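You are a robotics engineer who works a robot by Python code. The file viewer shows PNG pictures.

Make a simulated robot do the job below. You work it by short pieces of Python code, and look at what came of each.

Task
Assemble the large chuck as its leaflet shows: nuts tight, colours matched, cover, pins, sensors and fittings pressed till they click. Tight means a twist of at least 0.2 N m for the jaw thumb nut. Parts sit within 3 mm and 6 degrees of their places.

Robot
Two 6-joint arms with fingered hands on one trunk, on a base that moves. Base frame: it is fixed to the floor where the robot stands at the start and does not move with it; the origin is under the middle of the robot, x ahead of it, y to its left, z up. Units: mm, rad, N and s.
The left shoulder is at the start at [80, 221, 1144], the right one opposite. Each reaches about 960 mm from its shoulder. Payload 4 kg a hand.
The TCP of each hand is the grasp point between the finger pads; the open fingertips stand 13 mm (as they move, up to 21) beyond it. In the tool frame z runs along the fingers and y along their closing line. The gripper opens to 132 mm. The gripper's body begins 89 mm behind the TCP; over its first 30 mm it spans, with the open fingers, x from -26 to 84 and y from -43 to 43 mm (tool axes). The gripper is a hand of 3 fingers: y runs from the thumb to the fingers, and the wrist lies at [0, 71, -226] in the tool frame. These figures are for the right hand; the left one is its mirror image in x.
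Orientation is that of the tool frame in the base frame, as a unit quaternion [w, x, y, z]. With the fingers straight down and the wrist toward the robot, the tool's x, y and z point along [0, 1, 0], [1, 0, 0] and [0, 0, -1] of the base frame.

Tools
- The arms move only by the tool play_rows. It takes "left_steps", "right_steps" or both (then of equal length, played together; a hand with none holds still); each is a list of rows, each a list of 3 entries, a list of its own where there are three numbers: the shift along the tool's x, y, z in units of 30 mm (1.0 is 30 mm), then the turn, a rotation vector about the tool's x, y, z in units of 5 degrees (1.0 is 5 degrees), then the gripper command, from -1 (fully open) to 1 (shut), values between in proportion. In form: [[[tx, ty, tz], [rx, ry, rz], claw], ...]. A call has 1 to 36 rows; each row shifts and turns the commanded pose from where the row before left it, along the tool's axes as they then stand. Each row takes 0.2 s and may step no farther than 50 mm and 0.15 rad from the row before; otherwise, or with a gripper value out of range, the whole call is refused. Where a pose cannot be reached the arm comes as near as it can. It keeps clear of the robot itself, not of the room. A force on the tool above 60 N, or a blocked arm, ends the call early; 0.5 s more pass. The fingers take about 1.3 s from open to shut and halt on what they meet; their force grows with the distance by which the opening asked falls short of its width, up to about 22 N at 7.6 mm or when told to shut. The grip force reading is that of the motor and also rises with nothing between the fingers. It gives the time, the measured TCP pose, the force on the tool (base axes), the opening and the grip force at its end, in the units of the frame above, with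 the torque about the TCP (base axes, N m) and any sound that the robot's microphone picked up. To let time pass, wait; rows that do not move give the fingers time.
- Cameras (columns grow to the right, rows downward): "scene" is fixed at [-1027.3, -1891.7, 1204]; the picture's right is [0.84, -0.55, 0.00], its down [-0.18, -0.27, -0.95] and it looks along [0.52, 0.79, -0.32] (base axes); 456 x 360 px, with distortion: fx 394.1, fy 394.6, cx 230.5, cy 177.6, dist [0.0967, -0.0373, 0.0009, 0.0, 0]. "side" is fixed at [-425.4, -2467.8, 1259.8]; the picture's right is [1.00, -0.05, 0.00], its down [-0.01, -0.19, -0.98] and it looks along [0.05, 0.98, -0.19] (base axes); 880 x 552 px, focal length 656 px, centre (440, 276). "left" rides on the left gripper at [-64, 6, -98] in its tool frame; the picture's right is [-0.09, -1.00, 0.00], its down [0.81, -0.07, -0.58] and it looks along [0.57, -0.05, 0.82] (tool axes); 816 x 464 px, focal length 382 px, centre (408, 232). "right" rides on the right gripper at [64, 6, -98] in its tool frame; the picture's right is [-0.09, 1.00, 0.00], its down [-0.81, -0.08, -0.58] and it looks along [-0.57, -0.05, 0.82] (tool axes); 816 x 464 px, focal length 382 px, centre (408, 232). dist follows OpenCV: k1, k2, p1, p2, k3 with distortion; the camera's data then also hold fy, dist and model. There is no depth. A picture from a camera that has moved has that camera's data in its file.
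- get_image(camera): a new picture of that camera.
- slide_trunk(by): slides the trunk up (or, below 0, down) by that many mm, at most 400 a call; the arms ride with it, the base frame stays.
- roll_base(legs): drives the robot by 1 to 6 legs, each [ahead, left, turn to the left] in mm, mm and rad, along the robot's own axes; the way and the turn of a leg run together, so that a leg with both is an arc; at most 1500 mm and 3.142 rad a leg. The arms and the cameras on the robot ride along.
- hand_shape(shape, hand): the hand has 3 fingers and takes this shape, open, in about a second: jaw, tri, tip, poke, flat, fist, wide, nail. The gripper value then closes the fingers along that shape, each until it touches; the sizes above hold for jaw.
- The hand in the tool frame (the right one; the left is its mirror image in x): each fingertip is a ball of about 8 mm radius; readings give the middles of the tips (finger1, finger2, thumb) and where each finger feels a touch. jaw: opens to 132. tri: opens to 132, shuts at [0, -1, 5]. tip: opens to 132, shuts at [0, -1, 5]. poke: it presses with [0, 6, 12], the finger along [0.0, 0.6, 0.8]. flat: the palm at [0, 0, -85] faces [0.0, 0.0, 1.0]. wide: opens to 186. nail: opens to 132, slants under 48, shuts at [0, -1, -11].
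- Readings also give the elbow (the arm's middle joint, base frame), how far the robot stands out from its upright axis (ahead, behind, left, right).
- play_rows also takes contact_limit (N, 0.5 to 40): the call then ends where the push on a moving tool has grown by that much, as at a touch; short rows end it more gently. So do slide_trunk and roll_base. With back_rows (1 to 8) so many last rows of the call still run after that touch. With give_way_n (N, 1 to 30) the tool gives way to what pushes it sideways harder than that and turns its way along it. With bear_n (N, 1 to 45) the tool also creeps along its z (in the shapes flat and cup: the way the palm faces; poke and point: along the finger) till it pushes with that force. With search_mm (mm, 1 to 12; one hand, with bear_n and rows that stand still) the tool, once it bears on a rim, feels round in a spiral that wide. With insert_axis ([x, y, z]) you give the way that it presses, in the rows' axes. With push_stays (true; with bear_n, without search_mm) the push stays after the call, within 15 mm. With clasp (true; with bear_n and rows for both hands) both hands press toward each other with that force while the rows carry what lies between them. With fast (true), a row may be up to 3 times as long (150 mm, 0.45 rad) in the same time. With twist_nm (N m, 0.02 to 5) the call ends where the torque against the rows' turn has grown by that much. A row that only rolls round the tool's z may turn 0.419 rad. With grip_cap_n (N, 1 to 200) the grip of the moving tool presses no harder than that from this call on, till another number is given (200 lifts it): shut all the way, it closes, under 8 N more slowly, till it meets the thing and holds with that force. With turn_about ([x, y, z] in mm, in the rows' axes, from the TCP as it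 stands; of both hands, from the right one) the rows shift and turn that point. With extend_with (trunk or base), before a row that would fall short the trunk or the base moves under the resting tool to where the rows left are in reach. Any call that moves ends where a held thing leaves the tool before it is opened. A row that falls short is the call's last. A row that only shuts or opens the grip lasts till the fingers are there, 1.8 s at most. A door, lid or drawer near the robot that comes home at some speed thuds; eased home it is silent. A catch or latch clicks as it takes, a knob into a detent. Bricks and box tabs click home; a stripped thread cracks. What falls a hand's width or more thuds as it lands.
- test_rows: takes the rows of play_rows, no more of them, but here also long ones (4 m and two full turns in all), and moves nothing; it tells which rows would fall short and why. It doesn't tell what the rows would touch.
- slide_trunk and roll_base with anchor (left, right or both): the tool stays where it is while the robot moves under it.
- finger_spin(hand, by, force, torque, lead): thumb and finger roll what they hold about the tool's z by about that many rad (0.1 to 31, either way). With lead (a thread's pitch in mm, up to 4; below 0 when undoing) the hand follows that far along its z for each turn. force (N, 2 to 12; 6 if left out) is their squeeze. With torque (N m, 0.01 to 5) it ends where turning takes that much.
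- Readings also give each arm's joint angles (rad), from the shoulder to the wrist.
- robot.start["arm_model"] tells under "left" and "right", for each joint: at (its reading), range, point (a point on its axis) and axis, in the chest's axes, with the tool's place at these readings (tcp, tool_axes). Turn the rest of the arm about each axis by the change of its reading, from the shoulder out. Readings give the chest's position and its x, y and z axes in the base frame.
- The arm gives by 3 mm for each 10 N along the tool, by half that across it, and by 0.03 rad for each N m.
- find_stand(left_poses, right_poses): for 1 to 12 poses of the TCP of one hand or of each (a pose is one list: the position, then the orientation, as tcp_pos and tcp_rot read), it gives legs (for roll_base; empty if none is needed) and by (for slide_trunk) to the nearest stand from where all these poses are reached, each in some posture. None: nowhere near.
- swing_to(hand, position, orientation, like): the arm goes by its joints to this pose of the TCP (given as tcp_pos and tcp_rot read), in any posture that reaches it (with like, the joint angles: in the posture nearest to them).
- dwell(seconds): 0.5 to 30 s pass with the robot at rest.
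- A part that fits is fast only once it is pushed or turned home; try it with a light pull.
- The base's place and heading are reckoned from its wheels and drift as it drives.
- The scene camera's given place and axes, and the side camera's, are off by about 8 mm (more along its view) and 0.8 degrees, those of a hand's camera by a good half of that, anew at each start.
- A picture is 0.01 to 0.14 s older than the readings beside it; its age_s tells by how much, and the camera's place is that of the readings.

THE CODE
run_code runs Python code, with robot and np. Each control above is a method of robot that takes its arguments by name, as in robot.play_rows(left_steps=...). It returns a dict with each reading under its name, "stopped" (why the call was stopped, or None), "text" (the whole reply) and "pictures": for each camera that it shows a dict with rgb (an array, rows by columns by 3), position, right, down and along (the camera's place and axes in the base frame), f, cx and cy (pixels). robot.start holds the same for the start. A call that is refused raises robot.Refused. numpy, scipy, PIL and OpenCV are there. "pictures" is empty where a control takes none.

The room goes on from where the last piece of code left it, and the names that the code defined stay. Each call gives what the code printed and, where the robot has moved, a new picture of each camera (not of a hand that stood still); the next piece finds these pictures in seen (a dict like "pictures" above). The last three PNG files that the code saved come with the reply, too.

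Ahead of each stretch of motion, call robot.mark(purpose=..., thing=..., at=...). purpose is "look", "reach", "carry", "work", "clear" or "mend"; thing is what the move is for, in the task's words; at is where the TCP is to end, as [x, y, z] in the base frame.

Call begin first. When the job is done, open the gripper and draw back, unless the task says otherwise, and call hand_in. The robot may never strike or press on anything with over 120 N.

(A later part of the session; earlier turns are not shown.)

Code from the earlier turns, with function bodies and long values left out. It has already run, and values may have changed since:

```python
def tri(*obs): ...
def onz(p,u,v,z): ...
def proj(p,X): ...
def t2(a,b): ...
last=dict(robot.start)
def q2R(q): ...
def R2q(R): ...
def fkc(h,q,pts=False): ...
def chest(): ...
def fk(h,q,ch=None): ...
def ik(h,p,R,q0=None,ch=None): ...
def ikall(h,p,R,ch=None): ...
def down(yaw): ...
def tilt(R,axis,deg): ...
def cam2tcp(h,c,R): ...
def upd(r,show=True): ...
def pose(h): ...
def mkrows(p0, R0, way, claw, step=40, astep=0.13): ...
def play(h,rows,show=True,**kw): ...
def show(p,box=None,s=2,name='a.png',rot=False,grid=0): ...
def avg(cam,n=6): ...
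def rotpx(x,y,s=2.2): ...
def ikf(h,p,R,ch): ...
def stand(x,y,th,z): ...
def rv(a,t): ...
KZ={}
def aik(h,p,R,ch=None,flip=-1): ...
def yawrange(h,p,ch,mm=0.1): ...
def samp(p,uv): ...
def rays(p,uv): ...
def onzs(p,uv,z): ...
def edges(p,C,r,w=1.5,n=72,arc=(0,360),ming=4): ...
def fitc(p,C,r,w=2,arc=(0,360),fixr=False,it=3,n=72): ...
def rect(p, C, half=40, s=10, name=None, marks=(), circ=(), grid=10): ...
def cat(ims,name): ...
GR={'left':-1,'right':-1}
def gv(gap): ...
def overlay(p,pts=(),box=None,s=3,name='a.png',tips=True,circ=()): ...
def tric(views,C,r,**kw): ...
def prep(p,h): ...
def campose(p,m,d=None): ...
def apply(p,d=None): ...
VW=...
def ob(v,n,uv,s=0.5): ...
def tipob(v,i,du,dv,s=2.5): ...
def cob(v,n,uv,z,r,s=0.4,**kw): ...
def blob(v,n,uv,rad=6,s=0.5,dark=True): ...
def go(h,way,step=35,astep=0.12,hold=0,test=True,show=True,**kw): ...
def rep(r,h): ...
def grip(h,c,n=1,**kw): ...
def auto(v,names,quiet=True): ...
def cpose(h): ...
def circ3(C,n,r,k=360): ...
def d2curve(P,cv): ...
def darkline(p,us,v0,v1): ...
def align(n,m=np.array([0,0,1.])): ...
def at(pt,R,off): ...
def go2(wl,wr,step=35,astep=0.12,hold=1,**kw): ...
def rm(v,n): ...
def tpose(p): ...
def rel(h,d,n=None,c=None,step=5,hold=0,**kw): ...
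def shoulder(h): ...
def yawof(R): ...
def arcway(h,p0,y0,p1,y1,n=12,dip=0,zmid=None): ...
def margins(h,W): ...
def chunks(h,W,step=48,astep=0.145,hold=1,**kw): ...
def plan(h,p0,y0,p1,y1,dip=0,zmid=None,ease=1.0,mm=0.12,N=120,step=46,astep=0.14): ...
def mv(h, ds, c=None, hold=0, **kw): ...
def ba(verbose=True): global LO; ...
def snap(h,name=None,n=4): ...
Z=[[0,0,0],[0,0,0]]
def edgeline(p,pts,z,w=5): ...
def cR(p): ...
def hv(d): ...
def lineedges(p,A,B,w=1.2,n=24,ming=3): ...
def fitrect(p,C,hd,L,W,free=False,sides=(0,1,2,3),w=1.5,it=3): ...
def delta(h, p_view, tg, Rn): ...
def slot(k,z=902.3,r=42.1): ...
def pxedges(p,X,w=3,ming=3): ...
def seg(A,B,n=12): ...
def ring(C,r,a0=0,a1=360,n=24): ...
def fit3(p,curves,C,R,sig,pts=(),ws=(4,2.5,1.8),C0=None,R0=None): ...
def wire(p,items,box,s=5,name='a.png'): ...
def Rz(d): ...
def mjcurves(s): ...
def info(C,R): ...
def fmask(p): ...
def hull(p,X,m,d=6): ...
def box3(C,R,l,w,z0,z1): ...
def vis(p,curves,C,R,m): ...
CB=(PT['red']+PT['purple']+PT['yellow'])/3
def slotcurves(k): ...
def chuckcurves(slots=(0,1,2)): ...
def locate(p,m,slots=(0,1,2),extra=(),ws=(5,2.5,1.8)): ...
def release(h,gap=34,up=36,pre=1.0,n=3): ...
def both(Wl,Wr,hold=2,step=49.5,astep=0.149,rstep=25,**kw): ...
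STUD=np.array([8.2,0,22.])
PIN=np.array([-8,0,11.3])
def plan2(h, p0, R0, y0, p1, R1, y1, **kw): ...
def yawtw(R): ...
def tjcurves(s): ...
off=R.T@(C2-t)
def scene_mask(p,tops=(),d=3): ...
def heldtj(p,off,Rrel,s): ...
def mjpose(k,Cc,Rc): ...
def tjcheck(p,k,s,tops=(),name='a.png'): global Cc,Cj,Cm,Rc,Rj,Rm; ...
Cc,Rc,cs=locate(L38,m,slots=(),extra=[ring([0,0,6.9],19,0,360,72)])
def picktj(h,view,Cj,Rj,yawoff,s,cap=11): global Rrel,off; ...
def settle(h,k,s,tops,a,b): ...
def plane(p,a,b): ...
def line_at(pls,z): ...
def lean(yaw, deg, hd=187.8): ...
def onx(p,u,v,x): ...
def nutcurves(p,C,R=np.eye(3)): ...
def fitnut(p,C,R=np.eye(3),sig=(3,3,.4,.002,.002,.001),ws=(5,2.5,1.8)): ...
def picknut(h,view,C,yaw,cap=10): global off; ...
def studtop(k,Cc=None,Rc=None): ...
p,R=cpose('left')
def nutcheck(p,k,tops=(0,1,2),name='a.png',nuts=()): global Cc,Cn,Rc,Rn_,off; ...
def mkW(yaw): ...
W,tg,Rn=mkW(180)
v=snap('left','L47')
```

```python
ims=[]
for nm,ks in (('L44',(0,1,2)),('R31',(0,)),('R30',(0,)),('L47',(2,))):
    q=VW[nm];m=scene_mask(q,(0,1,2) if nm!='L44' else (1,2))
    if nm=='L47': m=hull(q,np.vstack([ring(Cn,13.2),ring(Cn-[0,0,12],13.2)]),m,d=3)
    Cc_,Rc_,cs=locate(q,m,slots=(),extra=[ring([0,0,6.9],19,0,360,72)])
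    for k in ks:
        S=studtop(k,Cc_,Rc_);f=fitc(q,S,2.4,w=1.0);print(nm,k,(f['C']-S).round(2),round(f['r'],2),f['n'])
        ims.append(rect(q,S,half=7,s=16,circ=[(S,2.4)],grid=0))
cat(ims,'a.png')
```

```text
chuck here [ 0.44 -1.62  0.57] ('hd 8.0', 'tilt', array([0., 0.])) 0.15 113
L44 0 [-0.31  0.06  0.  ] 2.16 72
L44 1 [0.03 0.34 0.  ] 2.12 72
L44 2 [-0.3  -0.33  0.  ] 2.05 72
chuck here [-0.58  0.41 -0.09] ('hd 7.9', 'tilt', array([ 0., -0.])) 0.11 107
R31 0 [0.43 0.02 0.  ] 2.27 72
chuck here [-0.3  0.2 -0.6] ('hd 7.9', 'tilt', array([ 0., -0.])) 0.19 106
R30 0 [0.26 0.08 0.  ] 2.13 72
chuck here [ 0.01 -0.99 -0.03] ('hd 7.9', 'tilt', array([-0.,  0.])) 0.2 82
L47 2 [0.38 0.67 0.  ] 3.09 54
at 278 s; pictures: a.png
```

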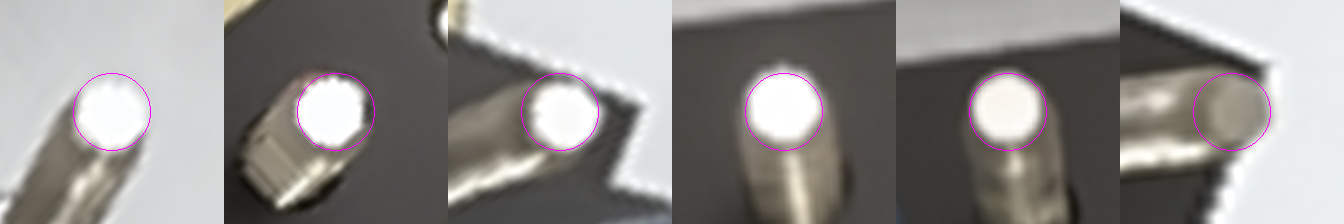

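```python
robot.mark(purpose='carry',thing='thumb nut',at=[513.5,-259.5,940])
r=mv('left',[([-2.4,1.15,-2.8],2)],hold=1)
v=snap('left','L48');a=nutcheck(v,1)
```

```text
t=279.0 left [ 514.5 -259.7  948.6] yaw 180.1 z [-0.     0.003] F [-0.7, 0.1, -0.1] T [0.03, 0.0, -0.05] gap 20.1 gf 10.2 stopped: None
   | left_touch: [[-7.2, 12.6, 4.3], [7.0, 12.6, 4.2], [-1.9, -11.4, 2.8]]
held (array([ 512.23, -262.31,  946.65]), 'hd 270.1', 'tilt', array([-0.7,  0.4])) 0.6 [0.279 1.95  2.387]
chuck here [ 0.47 -1.22 -0.05] ('hd 7.9', 'tilt', array([0., 0.])) 0.15 82
stud - nut bottom [-0.636 -0.39  -2.403]
at 279 s; pictures: scene, side, a.png
```

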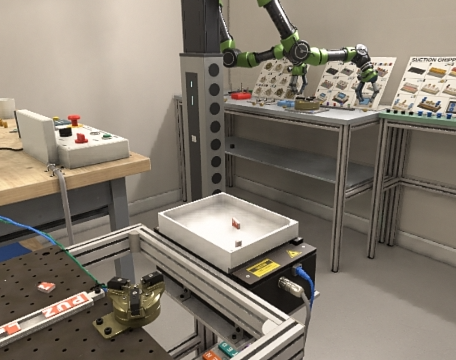

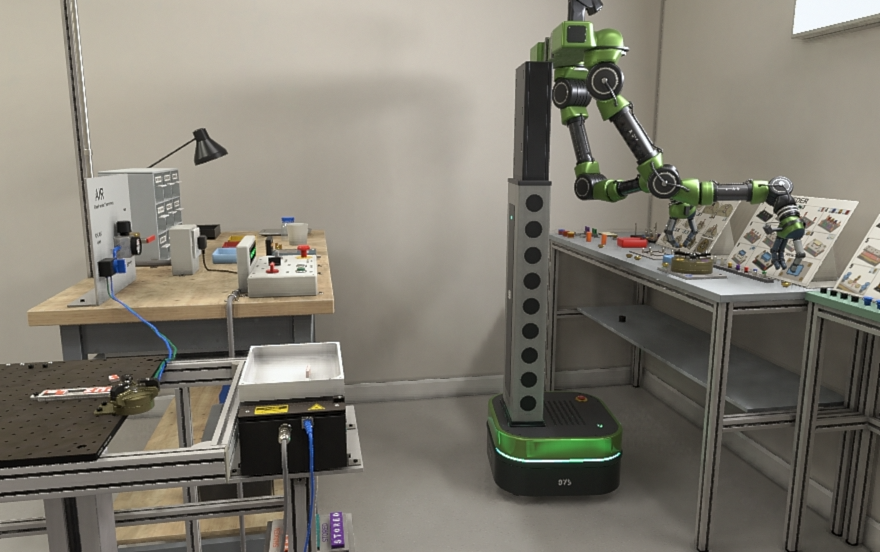

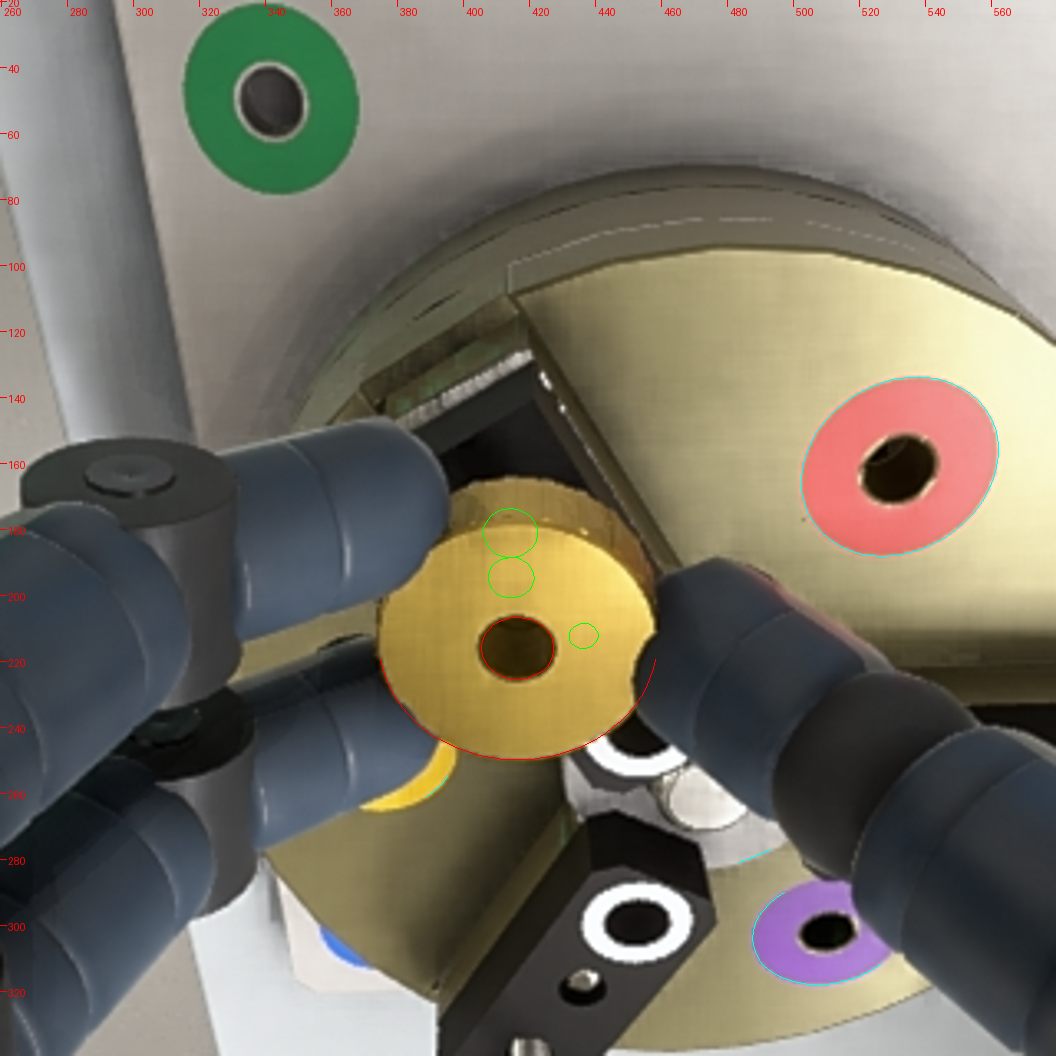

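```python
r=mv('left',[([-0.55,-0.15,-1.5],1.5),([0,0,-12],1.2)],hold=1,contact_limit=2.5)
v=snap('left','L49');a=nutcheck(v,1)
```

```text
t=281.7 left [ 513.4 -259.9  940.6] yaw 180.2 z [0.001 0.002] F [-0.1, -2.5, 0.3] T [-0.01, 0.01, -0.02] gap 18.6 gf 9.8 stopped: stopped in row 11 (left hand): the force on the tool changed by as much as was asked; the commanded pose now lies on the row's line, as far along as the tool got
   | left_touch: [[-7.7, 11.1, 3.6], [7.2, 10.1, 5.4], [-1.7, -12.2, 3.5]]
held (array([ 511.76, -262.66,  938.55]), 'hd 270.2', 'tilt', array([-0.1,  0.8])) 0.52 [0.373 1.322 2.421]
chuck here [-0.04 -1.01  0.69] ('hd 8.0', 'tilt', array([0., 0.])) 0.11 95
stud - nut bottom [-0.585  0.241  6.422]
at 282 s; pictures: scene, left, side, a.png
```

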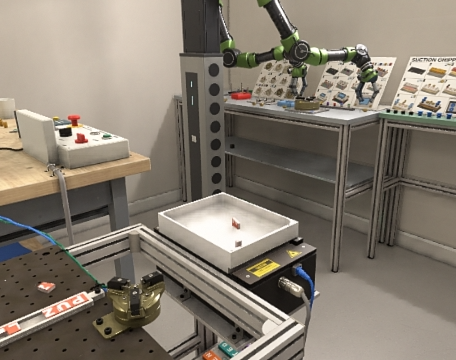

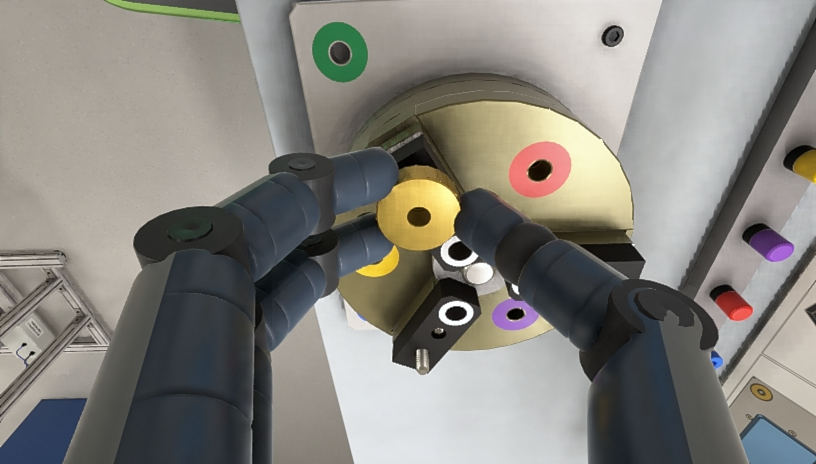

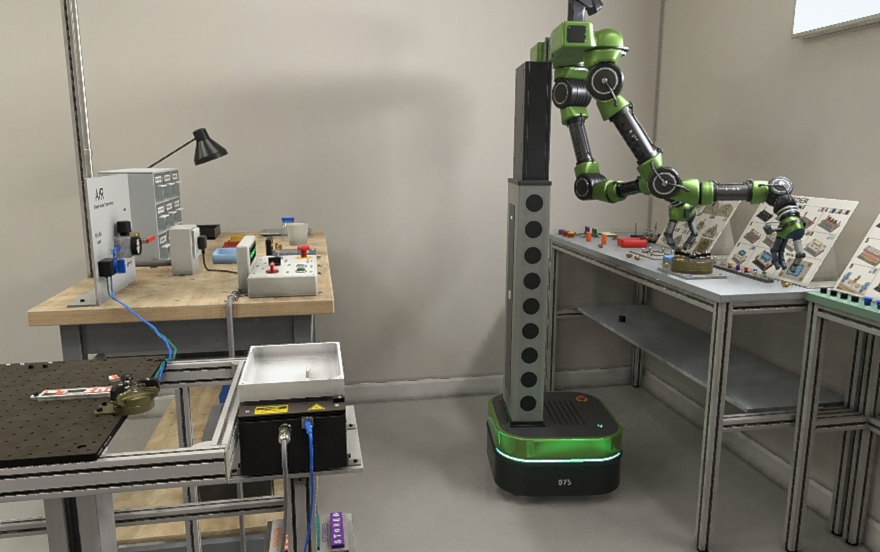

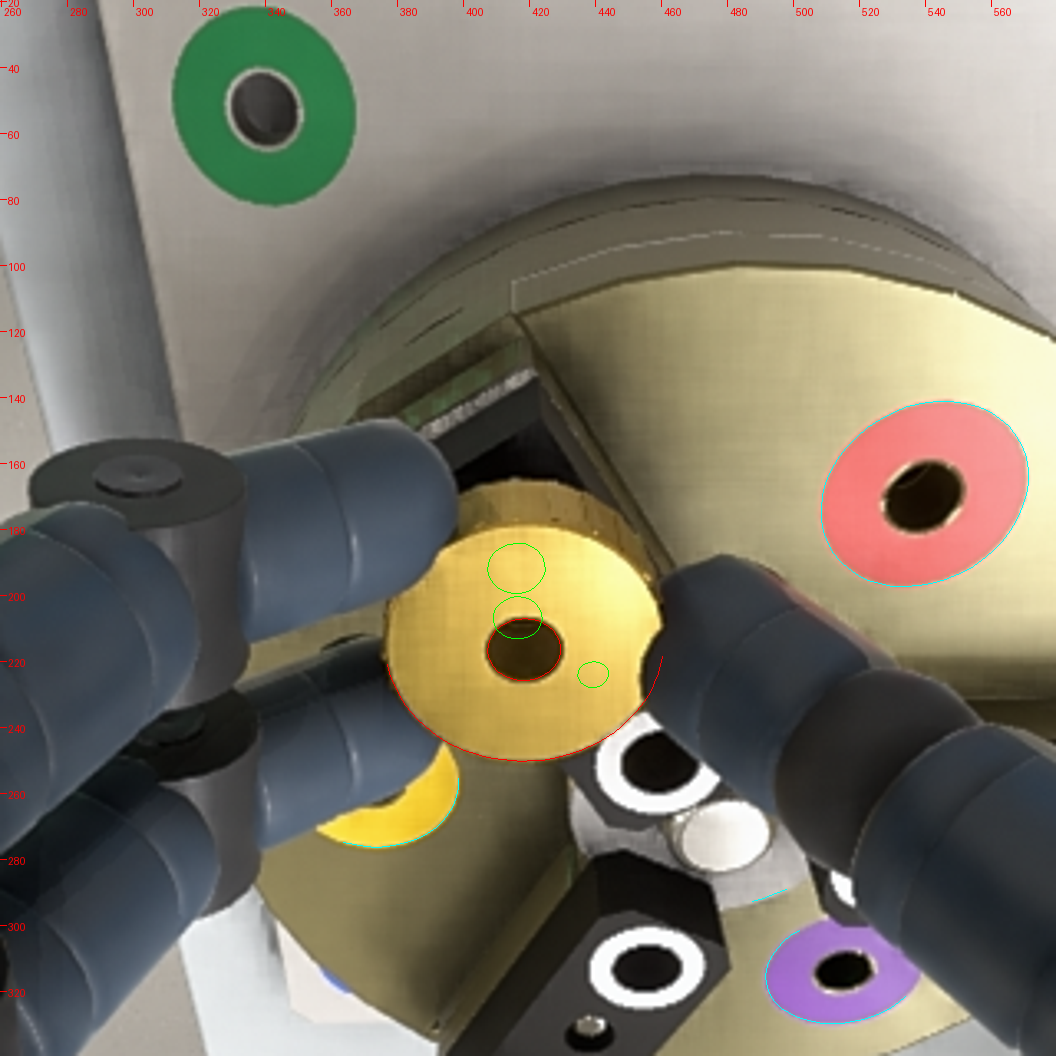

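```python
robot.mark(purpose='work',thing='thumb nut (start it on the thread)',at=[513,-260,940])
r=play('left',[Z+[1]]*3,bear_n=3)
v=snap('left','L50');a=nutcheck(v,1)
```

```text
t=282.4 left [ 513.4 -259.8  940.1] yaw 180.2 z [0.002 0.   ] F [-0.5, -2.3, 3.1] T [-0.04, 0.03, 0.0] gap 18.6 gf 10.1 stopped: None
   | left_touch: [[-8.6, 10.3, 3.9], [8.4, 10.8, 4.6], [-0.9, -12.3, 3.9]]
held (array([ 511.8 , -262.9 ,  938.16]), 'hd 270.2', 'tilt', array([-0.1,  1.4])) 0.55 [0.742 1.275 2.411]
chuck here [-0.07 -1.02  0.71] ('hd 8.0', 'tilt', array([0., 0.])) 0.18 96
stud - nut bottom [-0.656  0.581  6.829]
at 282 s; pictures: scene, side, a.png
```

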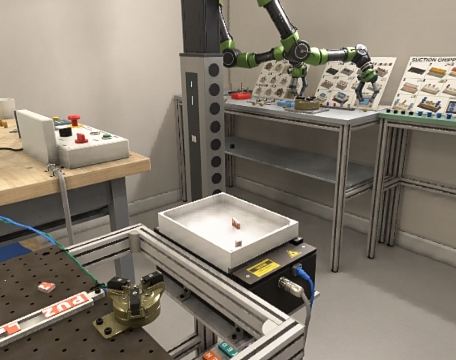

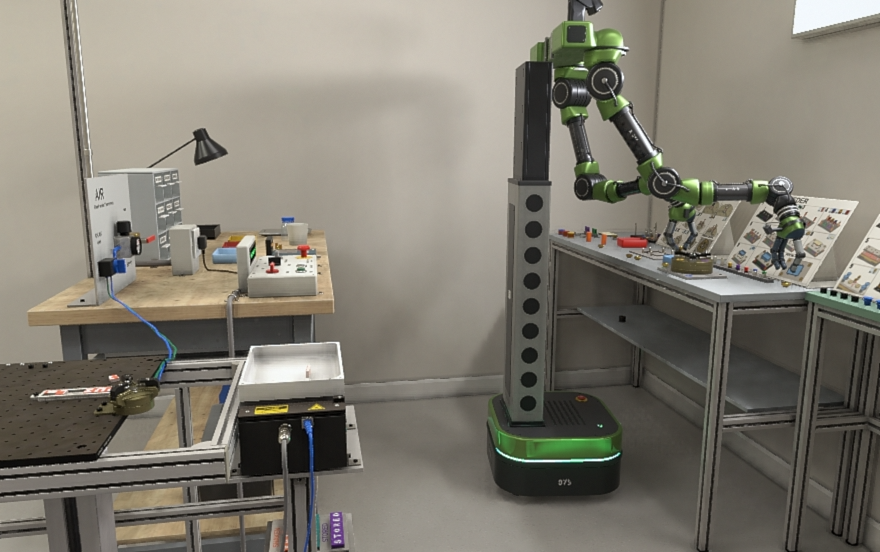

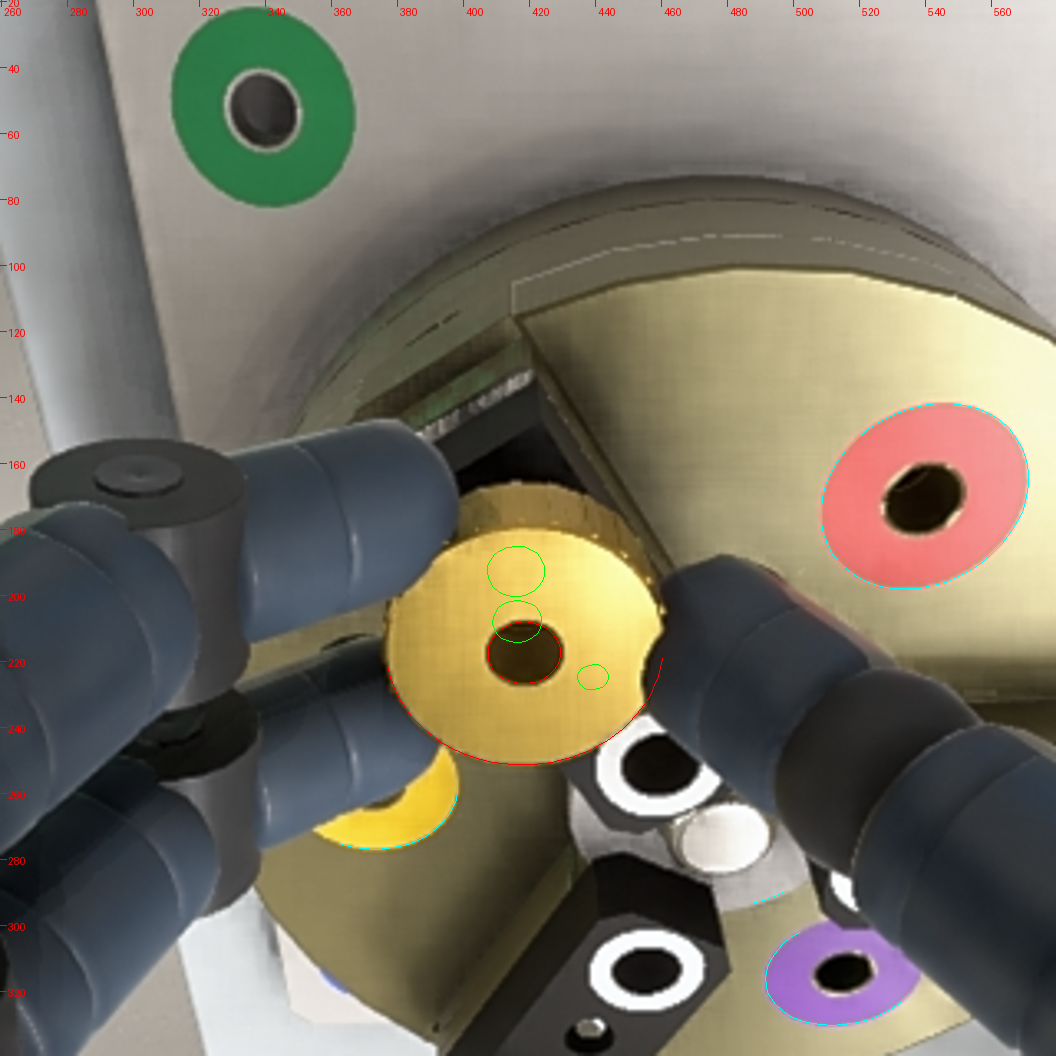

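```python
robot.mark(purpose='work',thing='thumb nut (screw on)',at=[513,-260,937])
r=robot.finger_spin(hand='left',by=7.0,force=8,torque=0.3,lead=2.5);upd(r,False);rep(r,'left');print(last['left_fingertips'])
v=snap('left','L51');a=nutcheck(v,1)
```

```text
t=285.0 left [ 513.5 -259.4  939.7] yaw 180.1 z [-0.001  0.002] F [1.2, -2.7, 3.6] T [-0.01, 0.05, 0.0] gap 18.8 gf 8.0 stopped: the wrist has no room to roll
   | left_touch: [[-7.6, 12.2, 4.3], [7.3, 11.1, 4.8], [-1.0, -11.2, 4.1]]
   | fingers rolled: 0.0
   | strokes: 0
[[-12.6, 15.1, 4.5], [12.6, 15.8, 4.8], [-0.3, -18.4, 4.1]]
held (array([ 511.47, -262.48,  937.75]), 'hd 270.1', 'tilt', array([-0.1,  1.3])) 0.61 [0.698 1.699 2.368]
chuck here [-0.32 -0.61  0.1 ] ('hd 8.0', 'tilt', array([0., 0.])) 0.1 97
stud - nut bottom [-0.568  0.569  6.645]
at 285 s; pictures: scene, side, a.png
```

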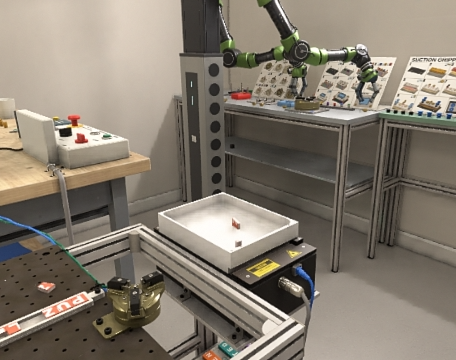

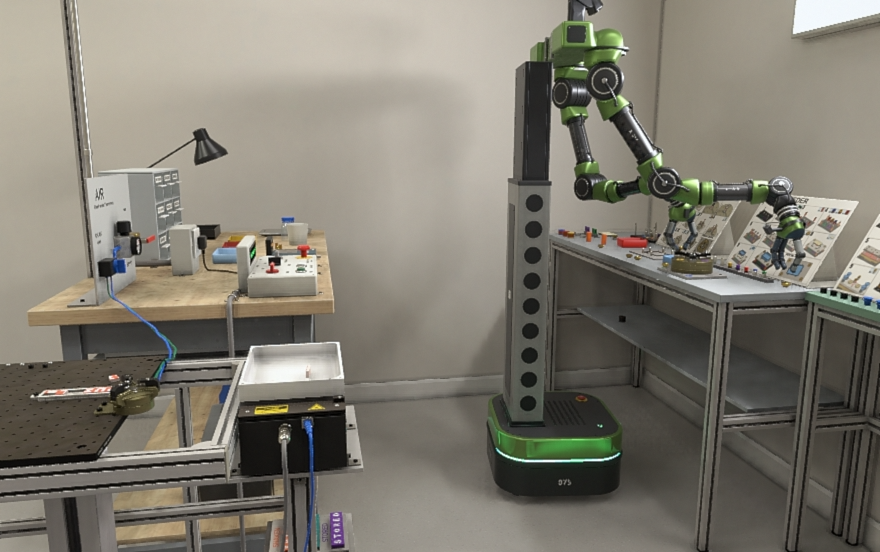

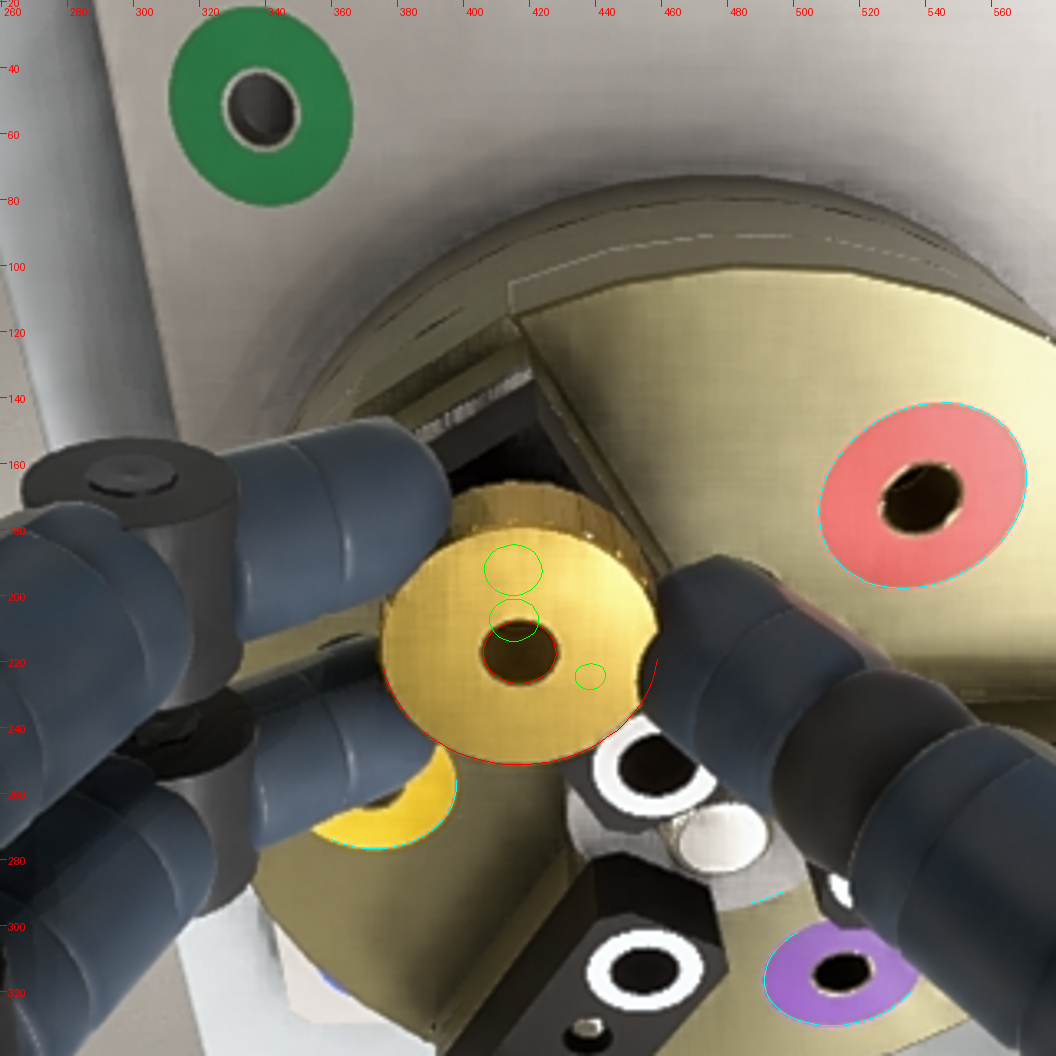

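```python
print(r['text'])
print(KZ['left']['rg'],KZ['right']['rg'])
S=studtop(1)+[0,0,6]
for y in range(260,40,-15):
    q,m=aik('left',S,down(y));print(y,None if q is None else q.round(2),round(m,2))
```

```text
time_s: 285.0
left_tcp_pos: [513.4, -259.7, 940.1]
left_tcp_rot: [0.0, 0.708, -0.706, -0.001]
left_wrist_force: [1.2, -2.7, 3.6]
left_mean force: [0.46, -2.61, 2.92]
left_ft_torque: [-0.01, 0.05, 0.0]
left_finger_gap: 18.8
left_finger_force: 8.0
left_shape: tip
left_fingertips: [[-12.6, 15.1, 4.5], [12.6, 15.8, 4.8], [-0.3, -18.4, 4.1]]
left_touch: [[-7.6, 12.2, 4.3], [7.3, 11.1, 4.8], [-1.0, -11.2, 4.1]]
left_joint angles: [-1.056, 0.243, 0.0, 1.548, -0.602, -1.429, -2.105]
left_elbow: [272.4, 40.4, 1128.0]
right_tcp_pos: [739.3, -530.8, 914.7]
right_tcp_rot: [0.0, -0.068, 0.998, -0.001]
right_wrist_force: [0.5, -0.8, 0.3]
right_mean force: [0.2, 0.07, 0.0]
right_ft_torque: [-0.05, 0.0, 0.0]
right_finger_gap: 37.4
right_finger_force: 0.0
right_shape: tip
right_fingertips: [[12.2, 26.3, 4.7], [-12.4, 26.9, 4.7], [0.6, -27.0, 4.1]]
right_joint angles: [0.312, 0.463, 0.0, 1.15, -0.644, -1.319, -1.948]
right_elbow: [399.6, -355.9, 1165.9]
trunk travel left (down, up): [-736.0, 104.0]
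robot x, y, heading: [125.5, -70.6, -0.002]
stands out: [656.0, 290.0, 316.0, 529.0]
chest position: [132.7, -74.3, 1483.6]
chest axes: [[1.0, -0.0011, -0.0022], [0.0011, 1.0, 0.0017], [0.0022, -0.0017, 1.0]]
stops so far: 1, the hardest at 66 N
fingers rolled: 0.0
strokes: 0
stopped: the wrist has no room to roll
[[-1.867  1.867]
 [-1.152  2.164]
 [ 0.     0.   ]
 [ 0.035  2.566]
 [-2.862  2.862]
 [-2.007  2.007]
 [-3.002  3.002]] [[-1.867  1.867]
 [-1.152  2.164]
 [ 0.     0.   ]
 [ 0.035  2.566]
 [-2.862  2.862]
 [-2.007  2.007]
 [-3.002  3.002]]
260 [-1.03  0.5   0.    1.15 -0.53 -2.15 -0.9 ] -0.14
245 [-1.05  0.46  0.    1.22 -0.63 -2.04 -1.14] -0.03
230 [-1.06  0.41  0.    1.3  -0.69 -1.91 -1.37] 0.1
215 [-1.07  0.36  0.    1.38 -0.71 -1.77 -1.59] 0.24
200 [-1.07  0.3   0.    1.45 -0.69 -1.62 -1.8 ] 0.39
185 [-1.06  0.26  0.    1.52 -0.63 -1.47 -2.03] 0.54
170 [-1.04  0.21  0.    1.58 -0.53 -1.33 -2.27] 0.68
155 [-1.01  0.18  0.    1.62 -0.38 -1.21 -2.54] 0.46
140 [-0.97  0.16  0.    1.65 -0.19 -1.14 -2.85] 0.16
125 [-0.93  0.15  0.    1.66  0.02 -1.11  3.11] -0.11
110 [-0.89  0.16  0.    1.65  0.23 -1.15  2.79] 0.21
95 [-0.85  0.19  0.    1.62  0.41 -1.23  2.49] 0.51
80 [-0.82  0.22  0.    1.57  0.55 -1.36  2.22] 0.65
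65 [-0.8   0.26  0.    1.51  0.65 -1.5   1.98] 0.51
50 [-0.8   0.31  0.    1.44  0.7  -1.65  1.76] 0.36
at 285 s; pictures: none, as the robot has not moved
```

```python
ch0=chest()
for zt in (1485,1535,1560,1585):
    ch=(np.array([ch0[0][0],ch0[0][1],zt]),ch0[1]);Y=lambda h,X:yawrange(h,np.array(X,float),ch,0.05)
    print(zt,'L@L',Y('left',studtop(1)+[0,0,5]),'L@F',Y('left',studtop(0)+[0,0,5]),'L@R',Y('left',studtop(2)+[0,0,5]),'R@F',Y('right',studtop(0)+[0,0,5]),'R@R',Y('right',studtop(2)+[0,0,5]),'nutA',Y('right',[743,-529,865]),'nutD R',Y('right',[445,48,865]),'L',Y('left',[445,48,865]))
    print('    rack R',[Y('right',[x,y,z]) for x,y,z in ((681,-121,890),(693,-210,890),(699,-256,882),(711,-346,882),(724,-436,882))],'L',Y('left',[681,-121,890]),'blue',Y('right',[497,-388,882]),'green',Y('right',[475,-232,882]))
```

```text
1485 L@L (140, 235) L@F (140, 345) L@R (135, 340) R@F (85, 170) R@R (80, 160) nutA (55, 145) nutD R (120, 225) L (165, 265)
    rack R [(80, 190), (70, 180), (65, 175), (50, 165), (-50, 155)] L (160, 365) blue (60, 155) green (90, 185)
1535 L@L (135, 250) L@F (140, 245) L@R (130, 235) R@F (75, 170) R@R (70, 160) nutA (85, 150) nutD R (100, 225) L (165, 280)
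    rack R [(-15, 190), (-25, 180), (-30, 175), (-45, 165), (40, 155)] L (160, 275) blue (45, 155) green (80, 185)
1560 L@L (135, 265) L@F (140, 230) L@R (130, 220) R@F (70, 170) R@R (60, 160) nutA (105, 150) nutD R (20, 225) L (165, 285)
    rack R [(-20, 190), (-30, 180), (-35, 175), (35, 165), (60, 155)] L (160, 255) blue (40, 155) green (70, 185)
1585 L@L (135, 345) L@F (140, 215) L@R (130, 205) R@F (60, 170) R@R (55, 160) nutA (125, 150) nutD R (15, 225) L (165, 375)
    rack R [(80, 190), (-35, 180), (55, 175), (60, 165), (75, 155)] L (160, 235) blue (25, 155) green (60, 185)
at 285 s; pictures: none, as the robot has not moved
```

```python
def roll(deg,c,n=None,dz=0,step=8.4):
    n=n or int(np.ceil(abs(deg)/step));return [[[0,0,dz/n/30],[0,0,deg/n/5],c]]*n
AX=np.array([0.4,1.7,0])
robot.mark(purpose='work',thing='thumb nut (screw on)',at=[513,-260,939])
r=play('left',roll(43,1)+[Z+[1]],turn_about=AX.tolist(),twist_nm=0.22,bear_n=2.5)
v=snap('left','L52');a=nutcheck(v,1)
```

```text
t=286.8 left [ 512.8 -260.5  939.1] yaw 137.0 z [0.008 0.   ] F [-0.3, -1.7, 2.2] T [-0.01, 0.03, 0.02] gap 19.5 gf 10.2 stopped: None
   | left_touch: [[-7.8, 11.7, 4.8], [7.5, 11.2, 5.0], [0.6, -10.7, 2.2]]
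held (array([ 511.04, -261.95,  937.14]), 'hd 227.0', 'tilt', array([1.2, 2.6])) 0.3 [0.314 1.69  2.376]
chuck here [-0.14 -0.1   0.01] ('hd 8.0', 'tilt', array([0., 0.])) 0.11 126
stud - nut bottom [0.309 0.798 7.162]
at 287 s; pictures: scene, left, side, a.png
```

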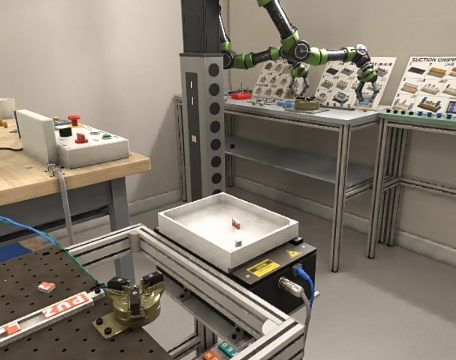

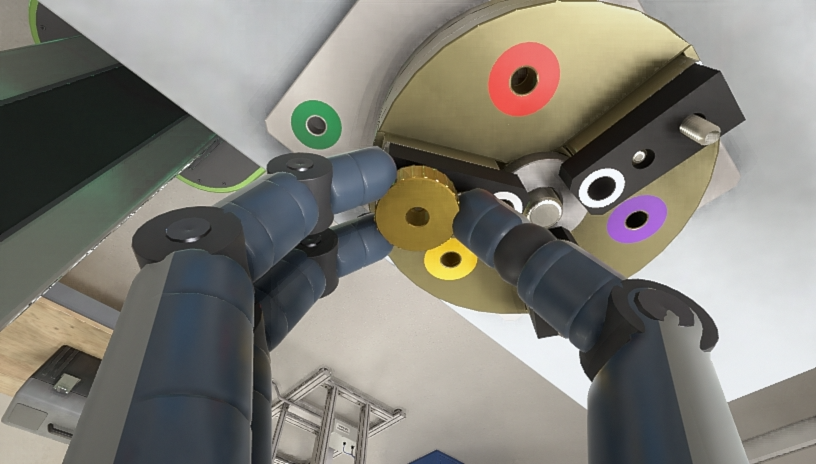

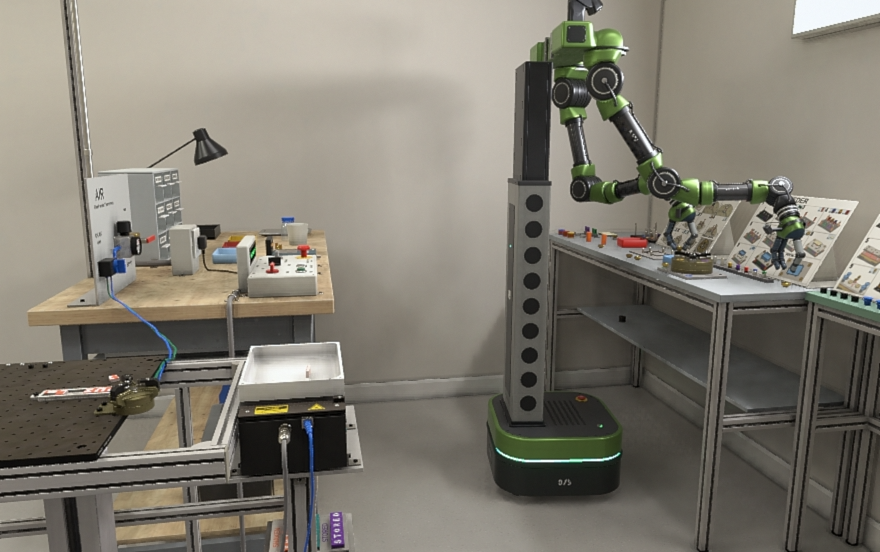

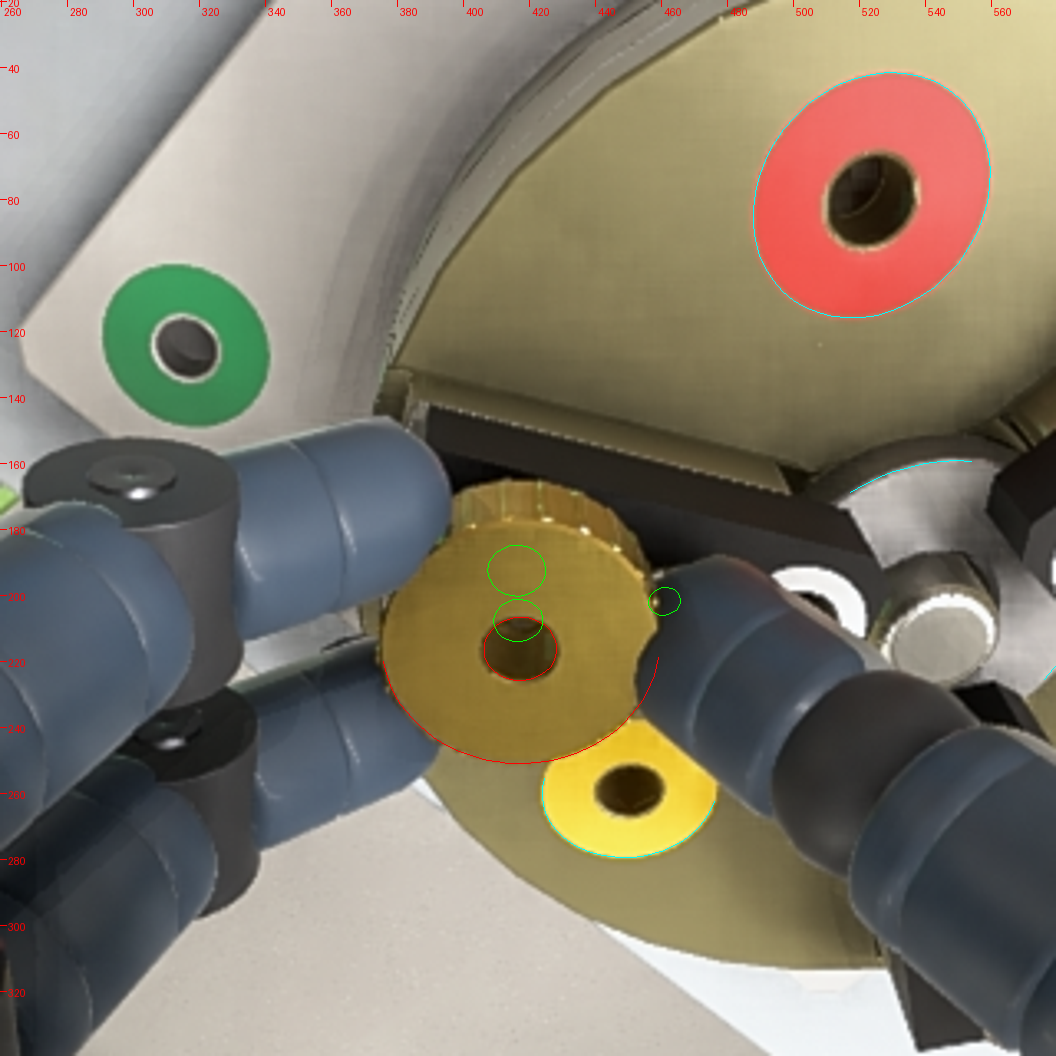

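```python
offL=off.copy()
C,_,e=fitnut(VW['R32'],onz(VW['R32'],432.5,156.5,862.3));print(C,e,fitc(VW['R32'],C,3.4,w=1)['r'])
robot.mark(purpose='reach',thing='thumb nut',at=[743,-531,865])
v=picknut('right',VW['R32'],C,98);offR=off.copy()
```

```text
[ 743.801 -528.421  862.204] 0.3 3.4309635909636422
t=290.0 right [ 744.4 -532.1  864.8] yaw 97.8 z [-0.    -0.001] F [-0.2, -0.1, 0.3] T [0.05, -0.02, 0.01] gap 36.3 gf 0.0 stopped: stopped in row 10 (right hand): the force on the tool changed by as much as was asked; the commanded pose now lies on the row's line, as far along as the tool got
[ 743.928 -529.113  862.228] 0.22 [0.014 3.02  2.552]
t=293.0 right [ 744.3 -529.   865.3] yaw 97.8 z [ 0.001 -0.001] F [-1.1, -0.5, -0.2] T [0.05, -0.01, -0.02] gap 18.9 gf 9.5 stopped: None
   | right_touch: [[8.0, 10.6, 5.4], [-8.6, 12.0, 4.4], [-0.6, -11.3, 3.9]]
[[12.6, 15.8, 4.8], [-11.3, 16.8, 4.9], [-0.1, -16.8, 3.1]]
(array([ 744.86, -527.87,  862.34]), 'hd 0.0', 'tilt', array([-0.6,  0.4])) 0.29 [-0.677  1.055  2.989]
at 293 s; pictures: scene, right, side, a.png
```

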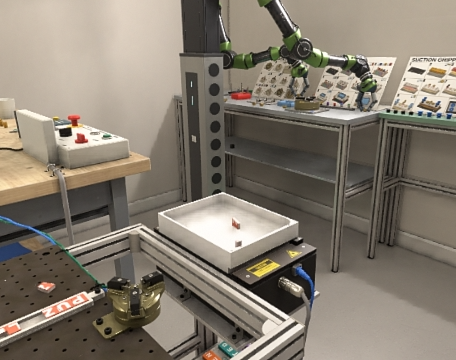

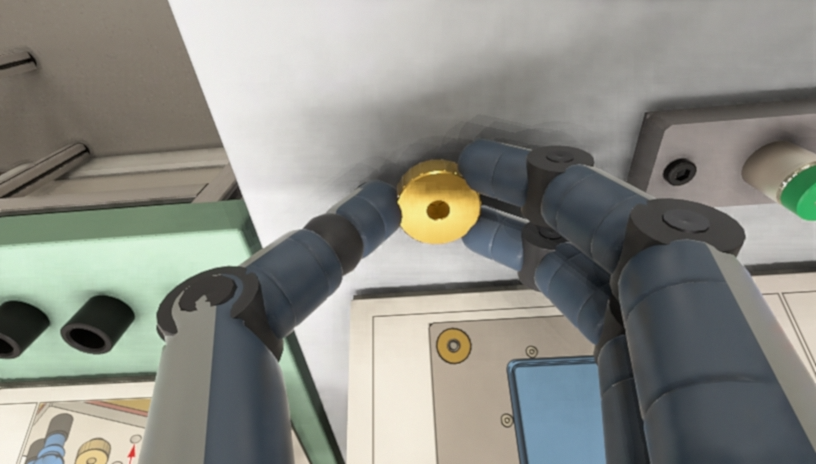

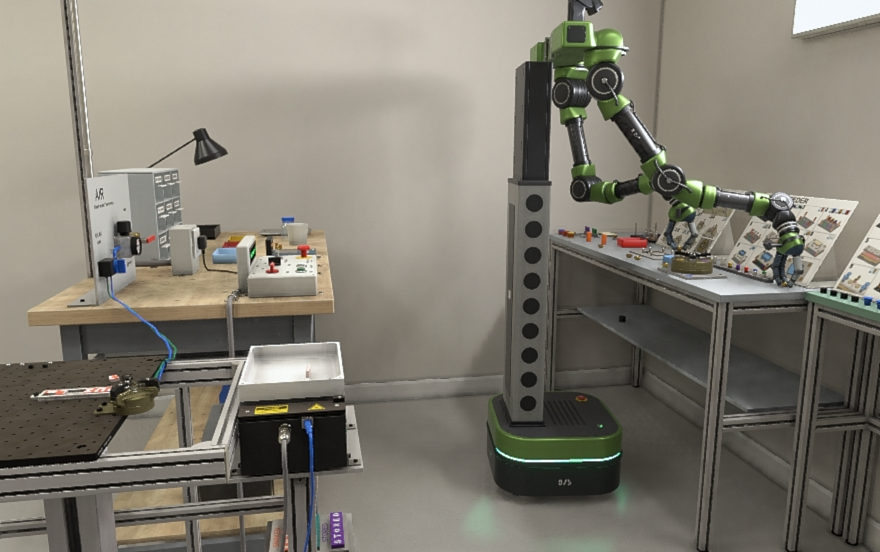

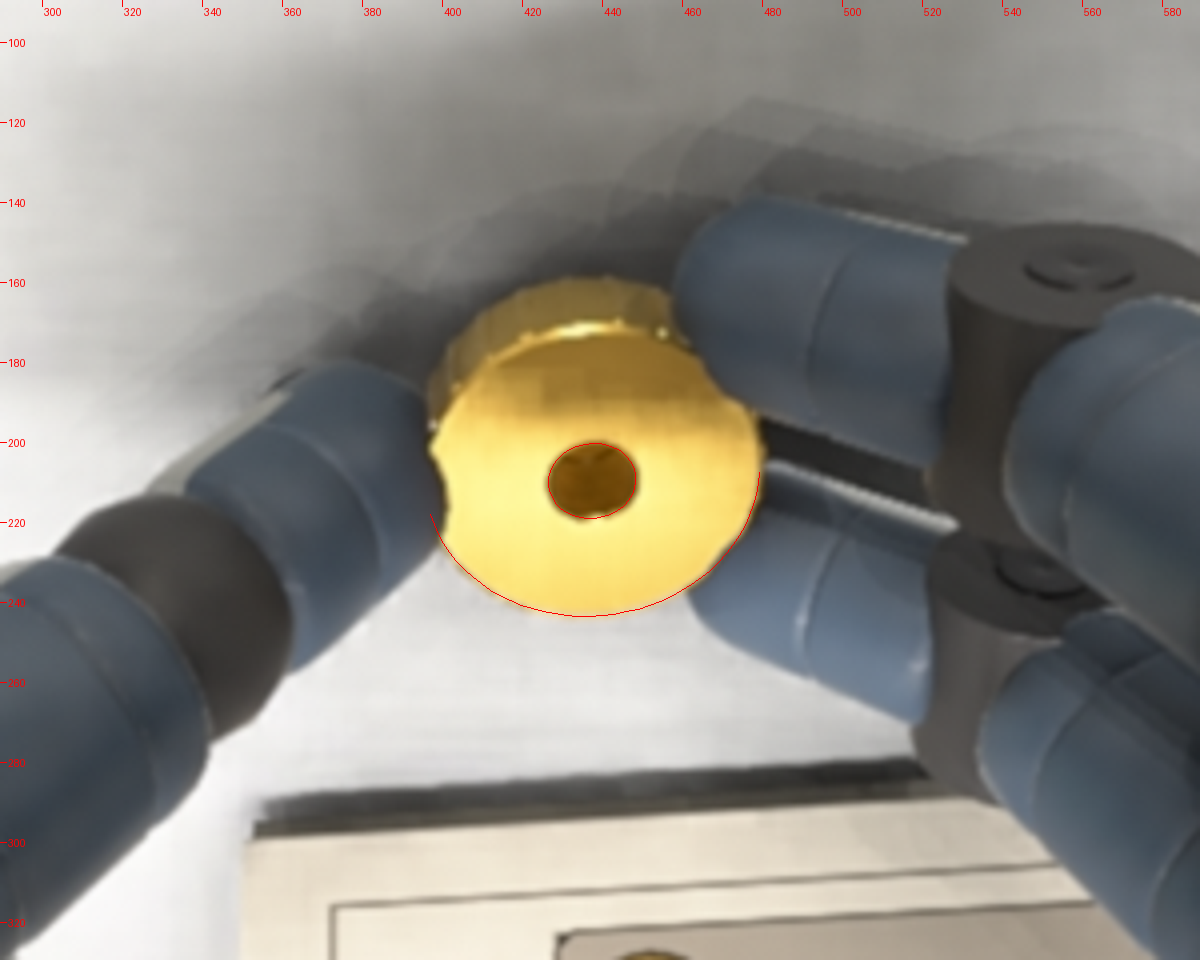

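```python
def arcW(p,R,ax,deg,dz=0,c=None):
    # turn about the vertical through the tool point ax; deg>0 = counter-clockwise from above
    A=p+R@ax;n=int(np.ceil(abs(deg)/8.4));return [(A+Rz(deg*i/n)@(p-A)+[0,0,dz*i/n],Rz(deg*i/n)@R,c) for i in range(1,n+1)]
pl,Rl=cpose('left');pr_,Rr=cpose('right')
Wr=[(pr_+[0,0,8],None,None,8),(pr_+[-8,-2,35],None,None,28),(np.array([660,-560,912]),down(93),None,42),(np.array([550,-585,912]),down(85),None,40)]
print(margins('right',[(w[0],w[1] if w[1] is not None else Rr) for w in Wr]))
Rl0=down(yawof(Rl))
Wl=[(pl+[0,0,0.3],Rl0,gv(32))]*3+arcW(pl+[0,0,0.3],Rl0,AX,92,dz=-0.3)
robot.mark(purpose='work',thing='thumb nut (wind back for the next stroke; second nut carried aside)',at=[513,-260,939])
r=both(Wl,Wr,hold=1)
def nutloc(p,k,z=None,name='a.png',nuts=()):
    # the nut on stud k, seen from a hand that may be open
    global Cc,Rc,Cn
    t,R=tpose(p);C0=studtop(k)+[0,0,4 if z is None else z-932.3];m=scene_mask(p,(0,1,2))
    for j in list(nuts)+[k]: m=hull(p,np.vstack([ring(studtop(j)+[0,0,5],13.6),ring(studtop(j)-[0,0,10],13.6)]),m,d=3)
    Cc,Rc,cs=locate(p,m,slots=(),extra=[ring([0,0,6.9],19,0,360,72)]);C0=C0+Cc-CB
    Cn,Rn_,e=fitnut(p,C0,sig=(1,1,2.5,.002,.002,.001),ws=(7,3,1.8));o=R.T@(Cn-t)
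    print('nut top over stud top',(Cn-studtop(k,Cc,Rc)).round(2),e,'in tool',o.round(2))
    wire(p,[(cs,Cc,Rc,'cyan'),(nutcurves(p,Cn,Rn_),Cn,Rn_,'red')],(260,40,580,340),3.3,name);return o
v=snap('left','L53');o=nutloc(v,1,937)
```

```text
[0.8, 0.72, 0.64, 0.59]
15 rows
t=296.2 left [ 512.4 -259.4  939.2] yaw 228.7 z [ 0.001 -0.002] F [-0.9, 0.9, 0.1] T [0.0, -0.01, 0.02] gap 32.8 gf 0.1 stopped: None
t=296.2 right [ 550.  -584.8  913.7] yaw 85.2 z [ 0.001 -0.001] F [0.8, 0.7, -0.7] T [-0.02, 0.03, 0.02] gap 18.9 gf 10.3 stopped: None
   | right_touch: [[7.5, 11.4, 5.5], [-9.5, 12.0, 5.8], [-0.4, -10.9, 4.3]]
chuck here [-0.58 -1.69  0.09] ('hd 7.9', 'tilt', array([0., 0.])) 0.16 90
nut top over stud top [ 0.61 -0.21  5.94] 0.38 in tool [0.52 1.78 1.27]
at 296 s; pictures: scene, right, left, side, a.png
```

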